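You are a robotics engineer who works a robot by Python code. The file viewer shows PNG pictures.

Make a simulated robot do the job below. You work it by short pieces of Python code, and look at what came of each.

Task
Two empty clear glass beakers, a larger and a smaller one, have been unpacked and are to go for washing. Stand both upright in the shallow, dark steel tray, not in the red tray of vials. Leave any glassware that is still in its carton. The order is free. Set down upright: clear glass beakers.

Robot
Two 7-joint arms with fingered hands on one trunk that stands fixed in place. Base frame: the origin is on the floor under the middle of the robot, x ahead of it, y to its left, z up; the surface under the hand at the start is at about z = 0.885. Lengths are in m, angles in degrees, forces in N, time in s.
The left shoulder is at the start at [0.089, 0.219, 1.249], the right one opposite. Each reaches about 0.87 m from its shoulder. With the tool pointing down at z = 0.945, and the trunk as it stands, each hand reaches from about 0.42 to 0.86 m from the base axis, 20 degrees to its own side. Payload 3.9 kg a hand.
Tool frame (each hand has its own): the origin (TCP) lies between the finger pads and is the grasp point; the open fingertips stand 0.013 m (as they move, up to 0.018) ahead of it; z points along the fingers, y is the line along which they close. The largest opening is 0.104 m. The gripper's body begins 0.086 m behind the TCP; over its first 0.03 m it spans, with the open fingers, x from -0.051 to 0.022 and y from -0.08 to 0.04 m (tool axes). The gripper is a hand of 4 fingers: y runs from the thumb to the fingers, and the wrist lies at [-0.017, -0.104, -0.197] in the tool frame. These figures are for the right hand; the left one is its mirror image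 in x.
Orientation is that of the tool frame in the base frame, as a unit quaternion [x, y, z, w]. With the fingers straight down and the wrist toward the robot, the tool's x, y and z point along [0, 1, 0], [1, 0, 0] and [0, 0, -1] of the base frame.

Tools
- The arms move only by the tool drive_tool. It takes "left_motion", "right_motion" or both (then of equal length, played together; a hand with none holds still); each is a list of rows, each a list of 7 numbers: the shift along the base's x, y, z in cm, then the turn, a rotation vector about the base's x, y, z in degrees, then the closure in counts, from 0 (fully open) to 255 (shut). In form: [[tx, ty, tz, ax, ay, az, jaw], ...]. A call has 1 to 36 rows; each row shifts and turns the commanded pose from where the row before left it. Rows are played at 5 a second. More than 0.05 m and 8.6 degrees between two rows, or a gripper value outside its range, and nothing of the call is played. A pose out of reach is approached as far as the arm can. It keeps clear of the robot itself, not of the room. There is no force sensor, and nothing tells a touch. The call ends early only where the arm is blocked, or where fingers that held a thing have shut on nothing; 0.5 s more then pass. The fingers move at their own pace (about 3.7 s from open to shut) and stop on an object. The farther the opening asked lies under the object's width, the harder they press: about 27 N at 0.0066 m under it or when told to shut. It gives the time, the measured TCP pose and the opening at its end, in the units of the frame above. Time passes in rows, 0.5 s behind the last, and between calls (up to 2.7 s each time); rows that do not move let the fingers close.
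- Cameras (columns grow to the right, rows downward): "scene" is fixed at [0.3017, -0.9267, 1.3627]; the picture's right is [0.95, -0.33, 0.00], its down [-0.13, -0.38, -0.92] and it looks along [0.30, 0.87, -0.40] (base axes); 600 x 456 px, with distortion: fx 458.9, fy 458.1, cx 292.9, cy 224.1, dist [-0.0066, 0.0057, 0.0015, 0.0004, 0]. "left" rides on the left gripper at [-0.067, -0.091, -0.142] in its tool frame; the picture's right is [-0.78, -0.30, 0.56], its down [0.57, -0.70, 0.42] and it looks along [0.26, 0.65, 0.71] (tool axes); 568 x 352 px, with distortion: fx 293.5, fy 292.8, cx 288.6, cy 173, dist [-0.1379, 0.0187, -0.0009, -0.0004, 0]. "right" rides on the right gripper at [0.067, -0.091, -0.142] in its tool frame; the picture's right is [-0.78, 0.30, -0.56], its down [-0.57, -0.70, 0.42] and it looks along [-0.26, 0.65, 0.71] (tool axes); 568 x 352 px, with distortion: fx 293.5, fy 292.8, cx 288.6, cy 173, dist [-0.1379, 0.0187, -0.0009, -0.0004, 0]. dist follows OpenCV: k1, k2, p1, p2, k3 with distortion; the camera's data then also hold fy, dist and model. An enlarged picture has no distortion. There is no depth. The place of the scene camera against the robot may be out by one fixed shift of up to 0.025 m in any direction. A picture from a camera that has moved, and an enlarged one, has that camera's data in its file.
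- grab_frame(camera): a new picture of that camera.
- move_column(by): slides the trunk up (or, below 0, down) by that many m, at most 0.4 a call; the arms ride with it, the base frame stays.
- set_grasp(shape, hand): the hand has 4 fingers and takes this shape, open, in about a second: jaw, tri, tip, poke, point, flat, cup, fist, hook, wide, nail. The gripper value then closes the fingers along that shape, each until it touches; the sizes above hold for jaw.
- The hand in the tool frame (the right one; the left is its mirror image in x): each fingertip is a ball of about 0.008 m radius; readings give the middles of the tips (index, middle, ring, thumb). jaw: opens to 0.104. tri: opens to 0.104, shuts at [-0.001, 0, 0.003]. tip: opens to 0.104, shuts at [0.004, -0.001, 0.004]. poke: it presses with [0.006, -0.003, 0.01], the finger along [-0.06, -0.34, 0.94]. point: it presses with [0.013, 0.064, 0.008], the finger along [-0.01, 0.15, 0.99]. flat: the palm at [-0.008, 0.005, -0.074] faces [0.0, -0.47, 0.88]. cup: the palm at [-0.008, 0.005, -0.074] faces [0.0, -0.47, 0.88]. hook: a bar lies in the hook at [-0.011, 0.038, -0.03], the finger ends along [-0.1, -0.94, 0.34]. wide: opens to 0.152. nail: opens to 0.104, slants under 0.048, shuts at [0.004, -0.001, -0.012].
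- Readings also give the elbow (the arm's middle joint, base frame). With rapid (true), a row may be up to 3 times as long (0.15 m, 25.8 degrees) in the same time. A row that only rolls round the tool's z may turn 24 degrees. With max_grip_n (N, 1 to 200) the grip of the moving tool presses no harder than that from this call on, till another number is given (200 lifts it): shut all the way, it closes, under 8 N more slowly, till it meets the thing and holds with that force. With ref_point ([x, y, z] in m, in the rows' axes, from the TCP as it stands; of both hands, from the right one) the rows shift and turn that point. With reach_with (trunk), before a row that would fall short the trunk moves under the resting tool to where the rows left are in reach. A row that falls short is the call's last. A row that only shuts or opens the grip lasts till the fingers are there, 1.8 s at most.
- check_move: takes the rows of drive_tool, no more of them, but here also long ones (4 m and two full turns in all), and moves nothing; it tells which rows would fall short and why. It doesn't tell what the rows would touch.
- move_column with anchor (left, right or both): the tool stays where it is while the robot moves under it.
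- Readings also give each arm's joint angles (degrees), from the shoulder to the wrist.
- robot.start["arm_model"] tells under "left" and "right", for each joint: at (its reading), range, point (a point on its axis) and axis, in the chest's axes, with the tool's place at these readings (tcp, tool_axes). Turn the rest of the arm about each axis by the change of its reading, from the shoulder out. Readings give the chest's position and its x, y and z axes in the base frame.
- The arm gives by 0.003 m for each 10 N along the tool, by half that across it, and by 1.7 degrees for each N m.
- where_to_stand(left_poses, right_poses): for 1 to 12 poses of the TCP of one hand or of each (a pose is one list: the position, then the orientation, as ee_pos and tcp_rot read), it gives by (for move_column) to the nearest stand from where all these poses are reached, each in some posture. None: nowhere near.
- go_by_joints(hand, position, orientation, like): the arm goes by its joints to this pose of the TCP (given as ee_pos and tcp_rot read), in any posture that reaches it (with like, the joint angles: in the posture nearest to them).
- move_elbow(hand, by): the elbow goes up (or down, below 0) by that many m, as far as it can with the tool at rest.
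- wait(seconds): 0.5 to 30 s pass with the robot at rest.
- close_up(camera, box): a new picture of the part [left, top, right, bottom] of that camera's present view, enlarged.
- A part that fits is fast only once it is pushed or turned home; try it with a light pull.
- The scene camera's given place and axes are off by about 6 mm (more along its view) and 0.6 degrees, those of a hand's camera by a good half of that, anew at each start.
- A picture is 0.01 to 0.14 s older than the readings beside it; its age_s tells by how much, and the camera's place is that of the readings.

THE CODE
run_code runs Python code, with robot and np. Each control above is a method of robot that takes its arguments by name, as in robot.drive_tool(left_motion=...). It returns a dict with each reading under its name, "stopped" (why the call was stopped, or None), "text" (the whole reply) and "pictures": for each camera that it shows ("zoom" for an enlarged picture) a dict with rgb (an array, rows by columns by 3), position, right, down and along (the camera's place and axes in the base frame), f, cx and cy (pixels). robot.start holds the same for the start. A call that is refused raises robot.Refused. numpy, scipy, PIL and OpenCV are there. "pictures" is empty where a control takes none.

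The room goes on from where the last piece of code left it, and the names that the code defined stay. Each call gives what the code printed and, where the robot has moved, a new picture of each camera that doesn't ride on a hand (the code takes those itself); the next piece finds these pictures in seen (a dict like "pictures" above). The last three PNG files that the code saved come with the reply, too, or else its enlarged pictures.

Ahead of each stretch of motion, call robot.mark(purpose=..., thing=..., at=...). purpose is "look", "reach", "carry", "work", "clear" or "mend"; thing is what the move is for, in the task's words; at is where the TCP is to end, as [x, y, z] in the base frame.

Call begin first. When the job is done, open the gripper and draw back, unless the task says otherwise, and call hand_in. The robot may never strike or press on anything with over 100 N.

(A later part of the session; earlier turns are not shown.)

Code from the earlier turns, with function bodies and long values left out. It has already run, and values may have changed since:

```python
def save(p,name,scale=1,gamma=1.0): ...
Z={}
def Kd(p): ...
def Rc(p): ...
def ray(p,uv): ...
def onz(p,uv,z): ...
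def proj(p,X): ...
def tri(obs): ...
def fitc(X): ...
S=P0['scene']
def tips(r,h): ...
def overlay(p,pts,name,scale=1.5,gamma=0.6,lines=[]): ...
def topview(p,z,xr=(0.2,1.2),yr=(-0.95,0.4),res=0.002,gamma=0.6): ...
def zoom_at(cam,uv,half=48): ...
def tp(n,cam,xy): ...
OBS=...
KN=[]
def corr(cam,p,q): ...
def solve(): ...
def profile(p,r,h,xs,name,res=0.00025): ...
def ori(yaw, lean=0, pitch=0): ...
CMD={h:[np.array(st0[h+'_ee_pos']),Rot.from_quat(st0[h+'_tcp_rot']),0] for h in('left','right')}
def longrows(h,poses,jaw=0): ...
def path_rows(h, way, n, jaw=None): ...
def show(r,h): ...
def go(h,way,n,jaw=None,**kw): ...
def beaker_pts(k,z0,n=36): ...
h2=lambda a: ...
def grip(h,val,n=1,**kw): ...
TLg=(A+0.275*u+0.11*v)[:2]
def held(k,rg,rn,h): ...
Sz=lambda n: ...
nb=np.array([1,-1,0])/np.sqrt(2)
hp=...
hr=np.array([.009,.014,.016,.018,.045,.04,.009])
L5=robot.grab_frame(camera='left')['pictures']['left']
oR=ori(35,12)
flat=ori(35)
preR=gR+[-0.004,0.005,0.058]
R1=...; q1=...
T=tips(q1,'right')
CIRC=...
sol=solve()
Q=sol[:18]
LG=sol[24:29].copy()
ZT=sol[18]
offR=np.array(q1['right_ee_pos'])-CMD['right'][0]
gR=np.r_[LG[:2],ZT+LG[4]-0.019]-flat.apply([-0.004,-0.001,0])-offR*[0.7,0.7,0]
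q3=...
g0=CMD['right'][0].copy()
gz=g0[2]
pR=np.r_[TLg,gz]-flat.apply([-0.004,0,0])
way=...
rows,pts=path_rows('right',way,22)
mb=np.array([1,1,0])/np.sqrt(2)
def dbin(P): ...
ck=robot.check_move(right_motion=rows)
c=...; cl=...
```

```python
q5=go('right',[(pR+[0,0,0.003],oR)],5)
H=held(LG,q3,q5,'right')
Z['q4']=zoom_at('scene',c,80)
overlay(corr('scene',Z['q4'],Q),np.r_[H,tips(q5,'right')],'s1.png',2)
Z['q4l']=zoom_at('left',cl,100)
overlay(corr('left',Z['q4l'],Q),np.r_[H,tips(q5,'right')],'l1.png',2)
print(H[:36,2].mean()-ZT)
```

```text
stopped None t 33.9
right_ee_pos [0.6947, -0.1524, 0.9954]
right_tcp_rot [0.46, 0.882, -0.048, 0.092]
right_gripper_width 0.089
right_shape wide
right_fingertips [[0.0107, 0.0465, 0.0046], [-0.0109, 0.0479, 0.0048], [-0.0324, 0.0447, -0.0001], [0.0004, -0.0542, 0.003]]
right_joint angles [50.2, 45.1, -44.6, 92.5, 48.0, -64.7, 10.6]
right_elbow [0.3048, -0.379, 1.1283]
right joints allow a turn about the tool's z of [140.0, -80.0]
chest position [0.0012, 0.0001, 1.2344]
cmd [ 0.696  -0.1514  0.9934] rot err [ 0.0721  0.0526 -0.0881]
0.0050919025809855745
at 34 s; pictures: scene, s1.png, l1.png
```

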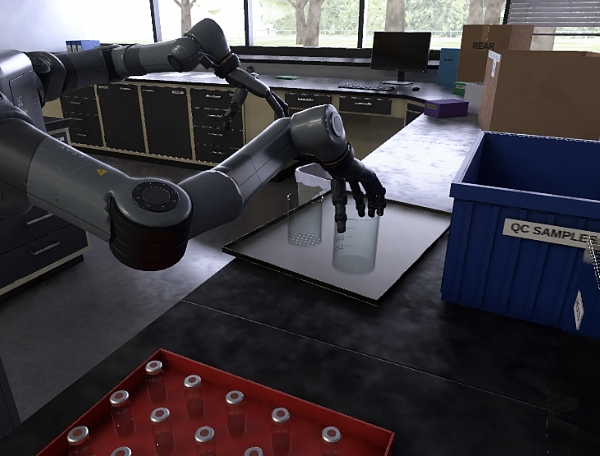

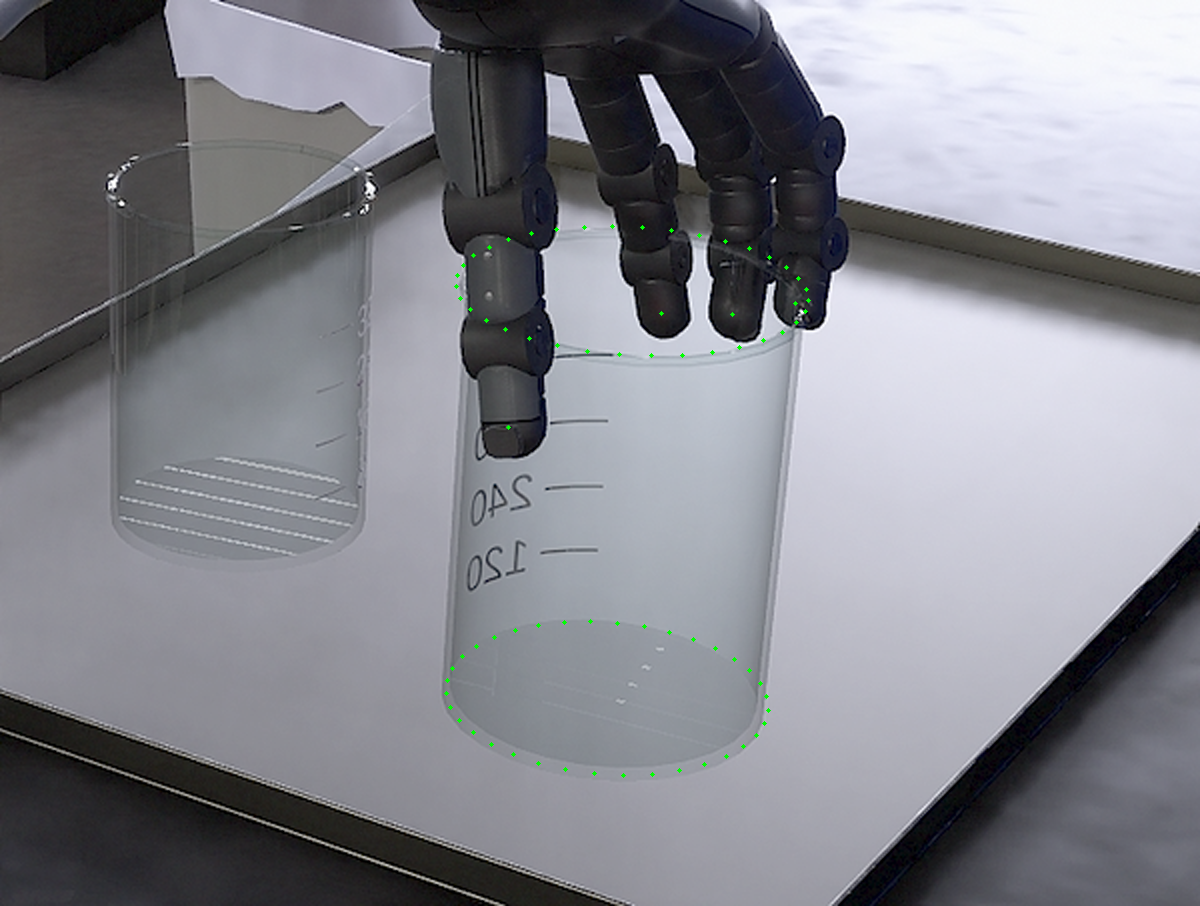

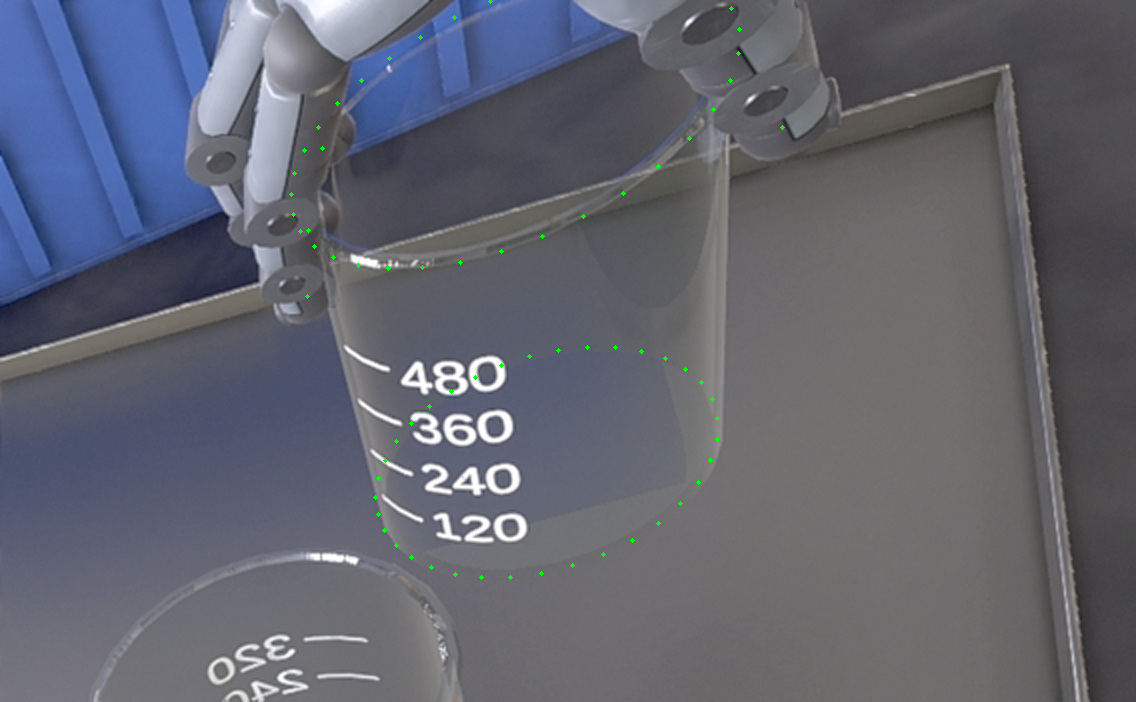

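```python
end=np.array([0.60,-0.27,1.14])
robot.mark(purpose='clear',thing='larger clear glass beaker',at=end.tolist())
q6=grip('right',28,1)
p=CMD['right'][0].copy()
if q6['right_gripper_width']>0.125:
    q7=go('right',[(p+[0,0,0.048],oR),(p+[-0.02,-0.025,0.10],oR),(end,oR)],11)
Z['f1']=robot.close_up(camera='scene',box=[215,160,460,315])['pictures']['zoom'];save(Z['f1'],'s1.png',2,0.7)
Lf=robot.grab_frame(camera='left')['pictures']['left'];save(Lf,'l1.png',2,0.7)
Rf=robot.grab_frame(camera='right')['pictures']['right'];save(Rf,'r1.png',2,0.7)
```

```text
stopped None t 35.4
right_ee_pos [0.6949, -0.1524, 0.9953]
right_tcp_rot [0.46, 0.882, -0.048, 0.092]
right_gripper_width 0.1355
right_shape wide
right_fingertips [[0.0142, 0.0737, -0.006], [-0.0115, 0.0739, -0.0057], [-0.0363, 0.0753, -0.0092], [-0.0004, -0.076, -0.006]]
right_joint angles [50.3, 45.0, -44.7, 92.4, 48.0, -64.6, 10.5]
right_elbow [0.3048, -0.379, 1.1283]
right joints allow a turn about the tool's z of [140.0, -80.0]
chest position [0.0009, 0.0002, 1.2343]
stopped None t 38.2
right_ee_pos [0.6, -0.2699, 1.1412]
right_tcp_rot [0.46, 0.882, -0.048, 0.092]
right_gripper_width 0.1357
right_shape wide
right_fingertips [[0.0142, 0.0737, -0.006], [-0.0115, 0.0739, -0.0057], [-0.0363, 0.0753, -0.0092], [-0.0004, -0.076, -0.006]]
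right_joint angles [40.5, 70.8, -20.1, 115.4, 71.0, -76.8, 5.9]
right_elbow [0.2217, -0.4718, 1.1962]
right joints allow a turn about the tool's z of [160.0, -180.0]
chest position [0.0004, -0.0004, 1.2356]
cmd [ 0.6  -0.27  1.14] rot err [ 0.0721  0.0526 -0.0881]
at 38 s; pictures: scene, s1.png, l1.png, r1.png
```

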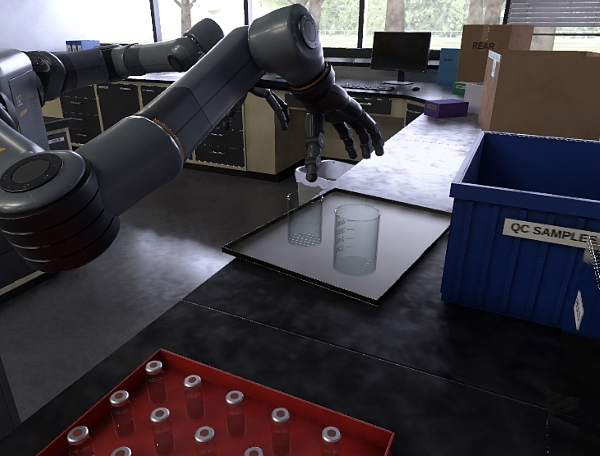

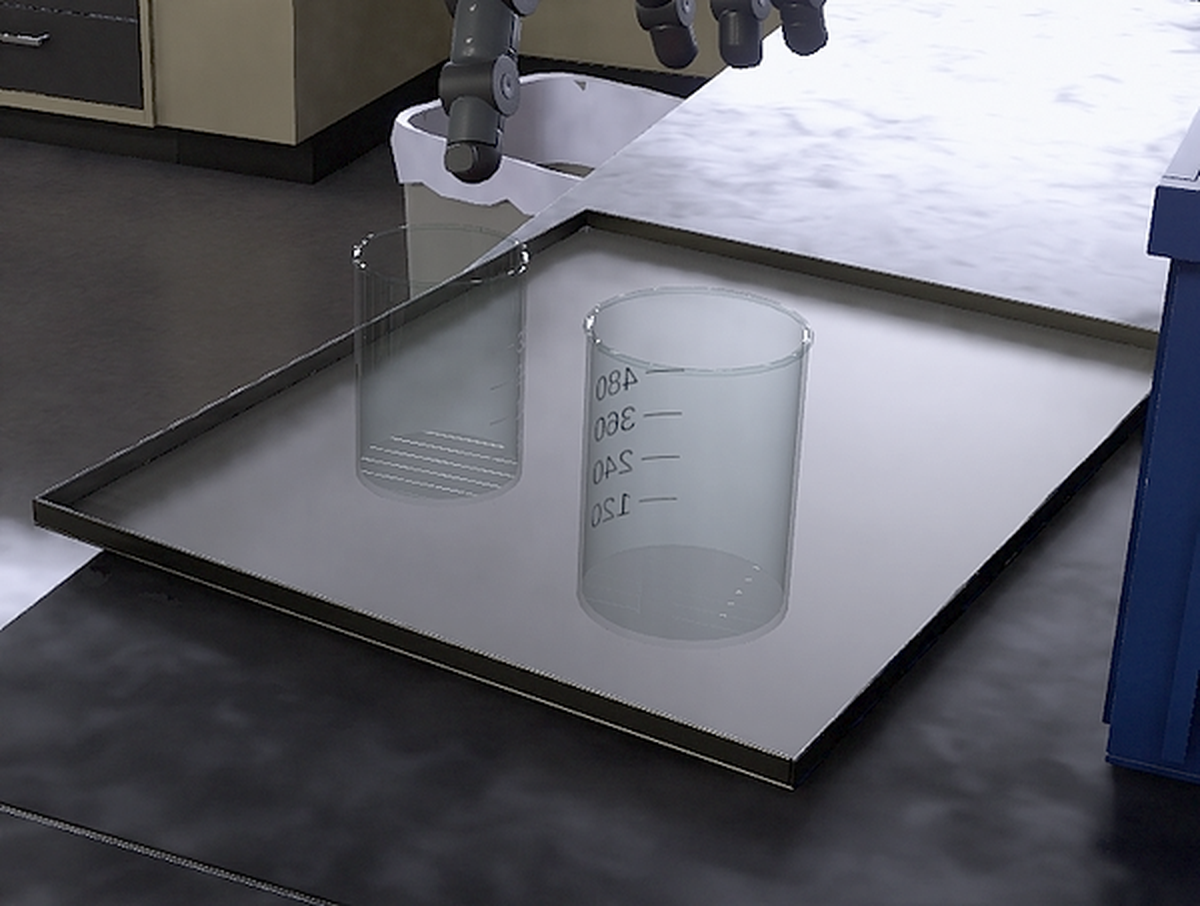

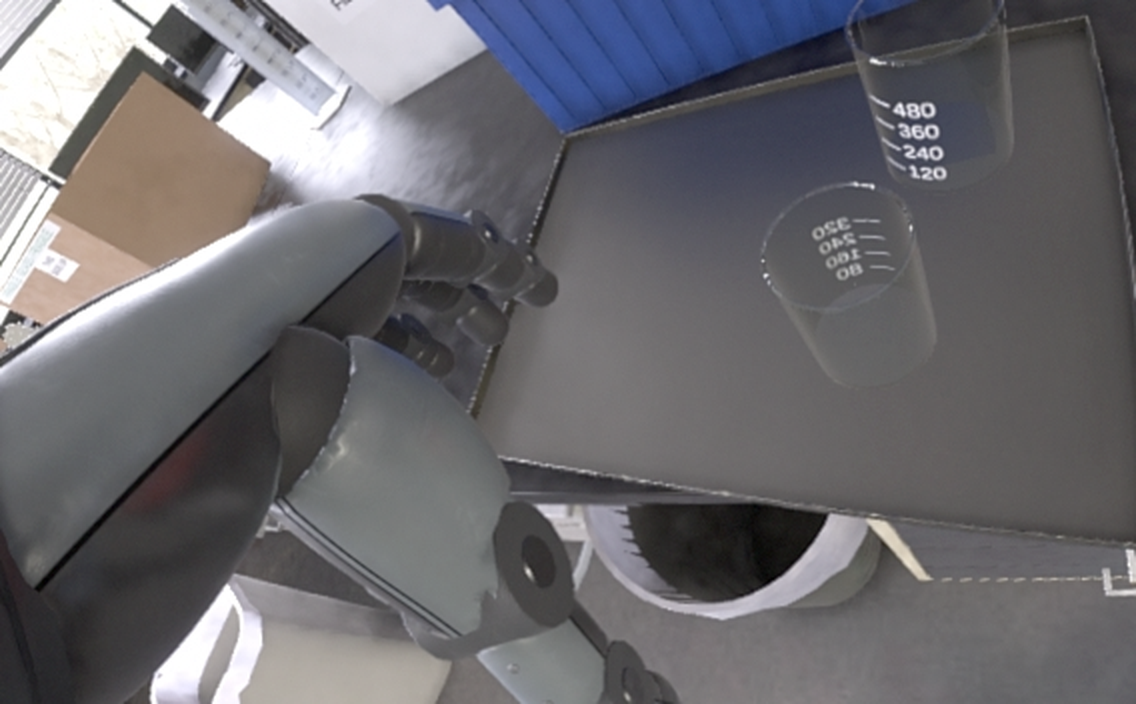

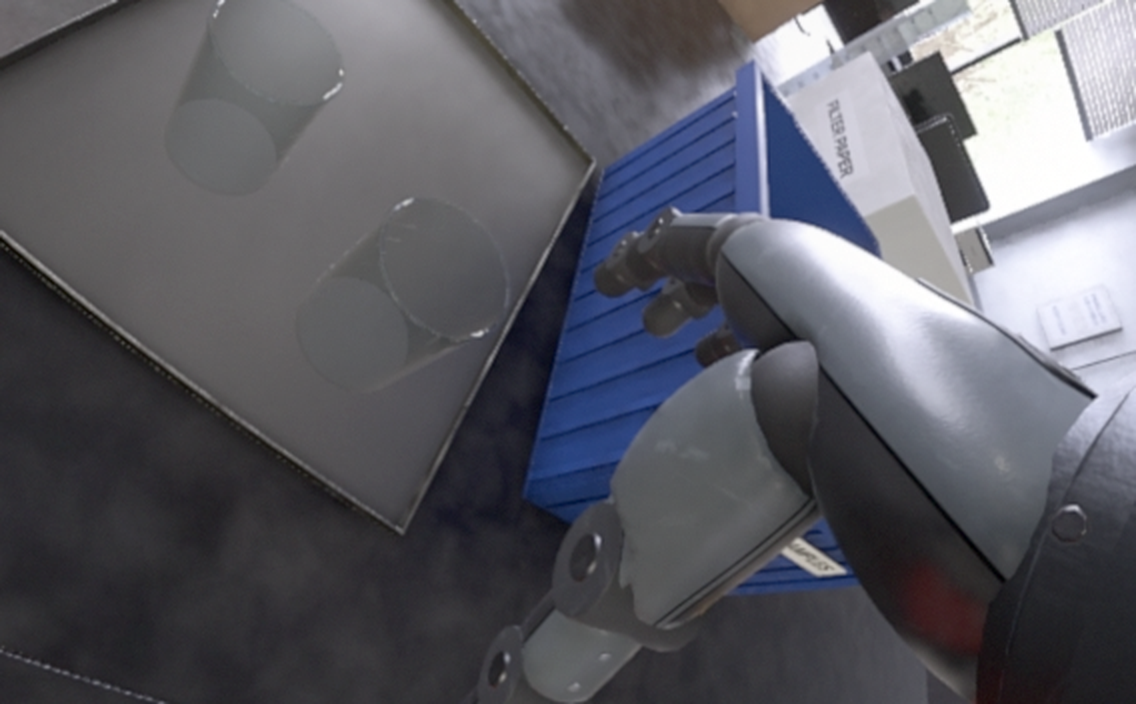

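Request:
hand_in()

```text
Handed in.
```

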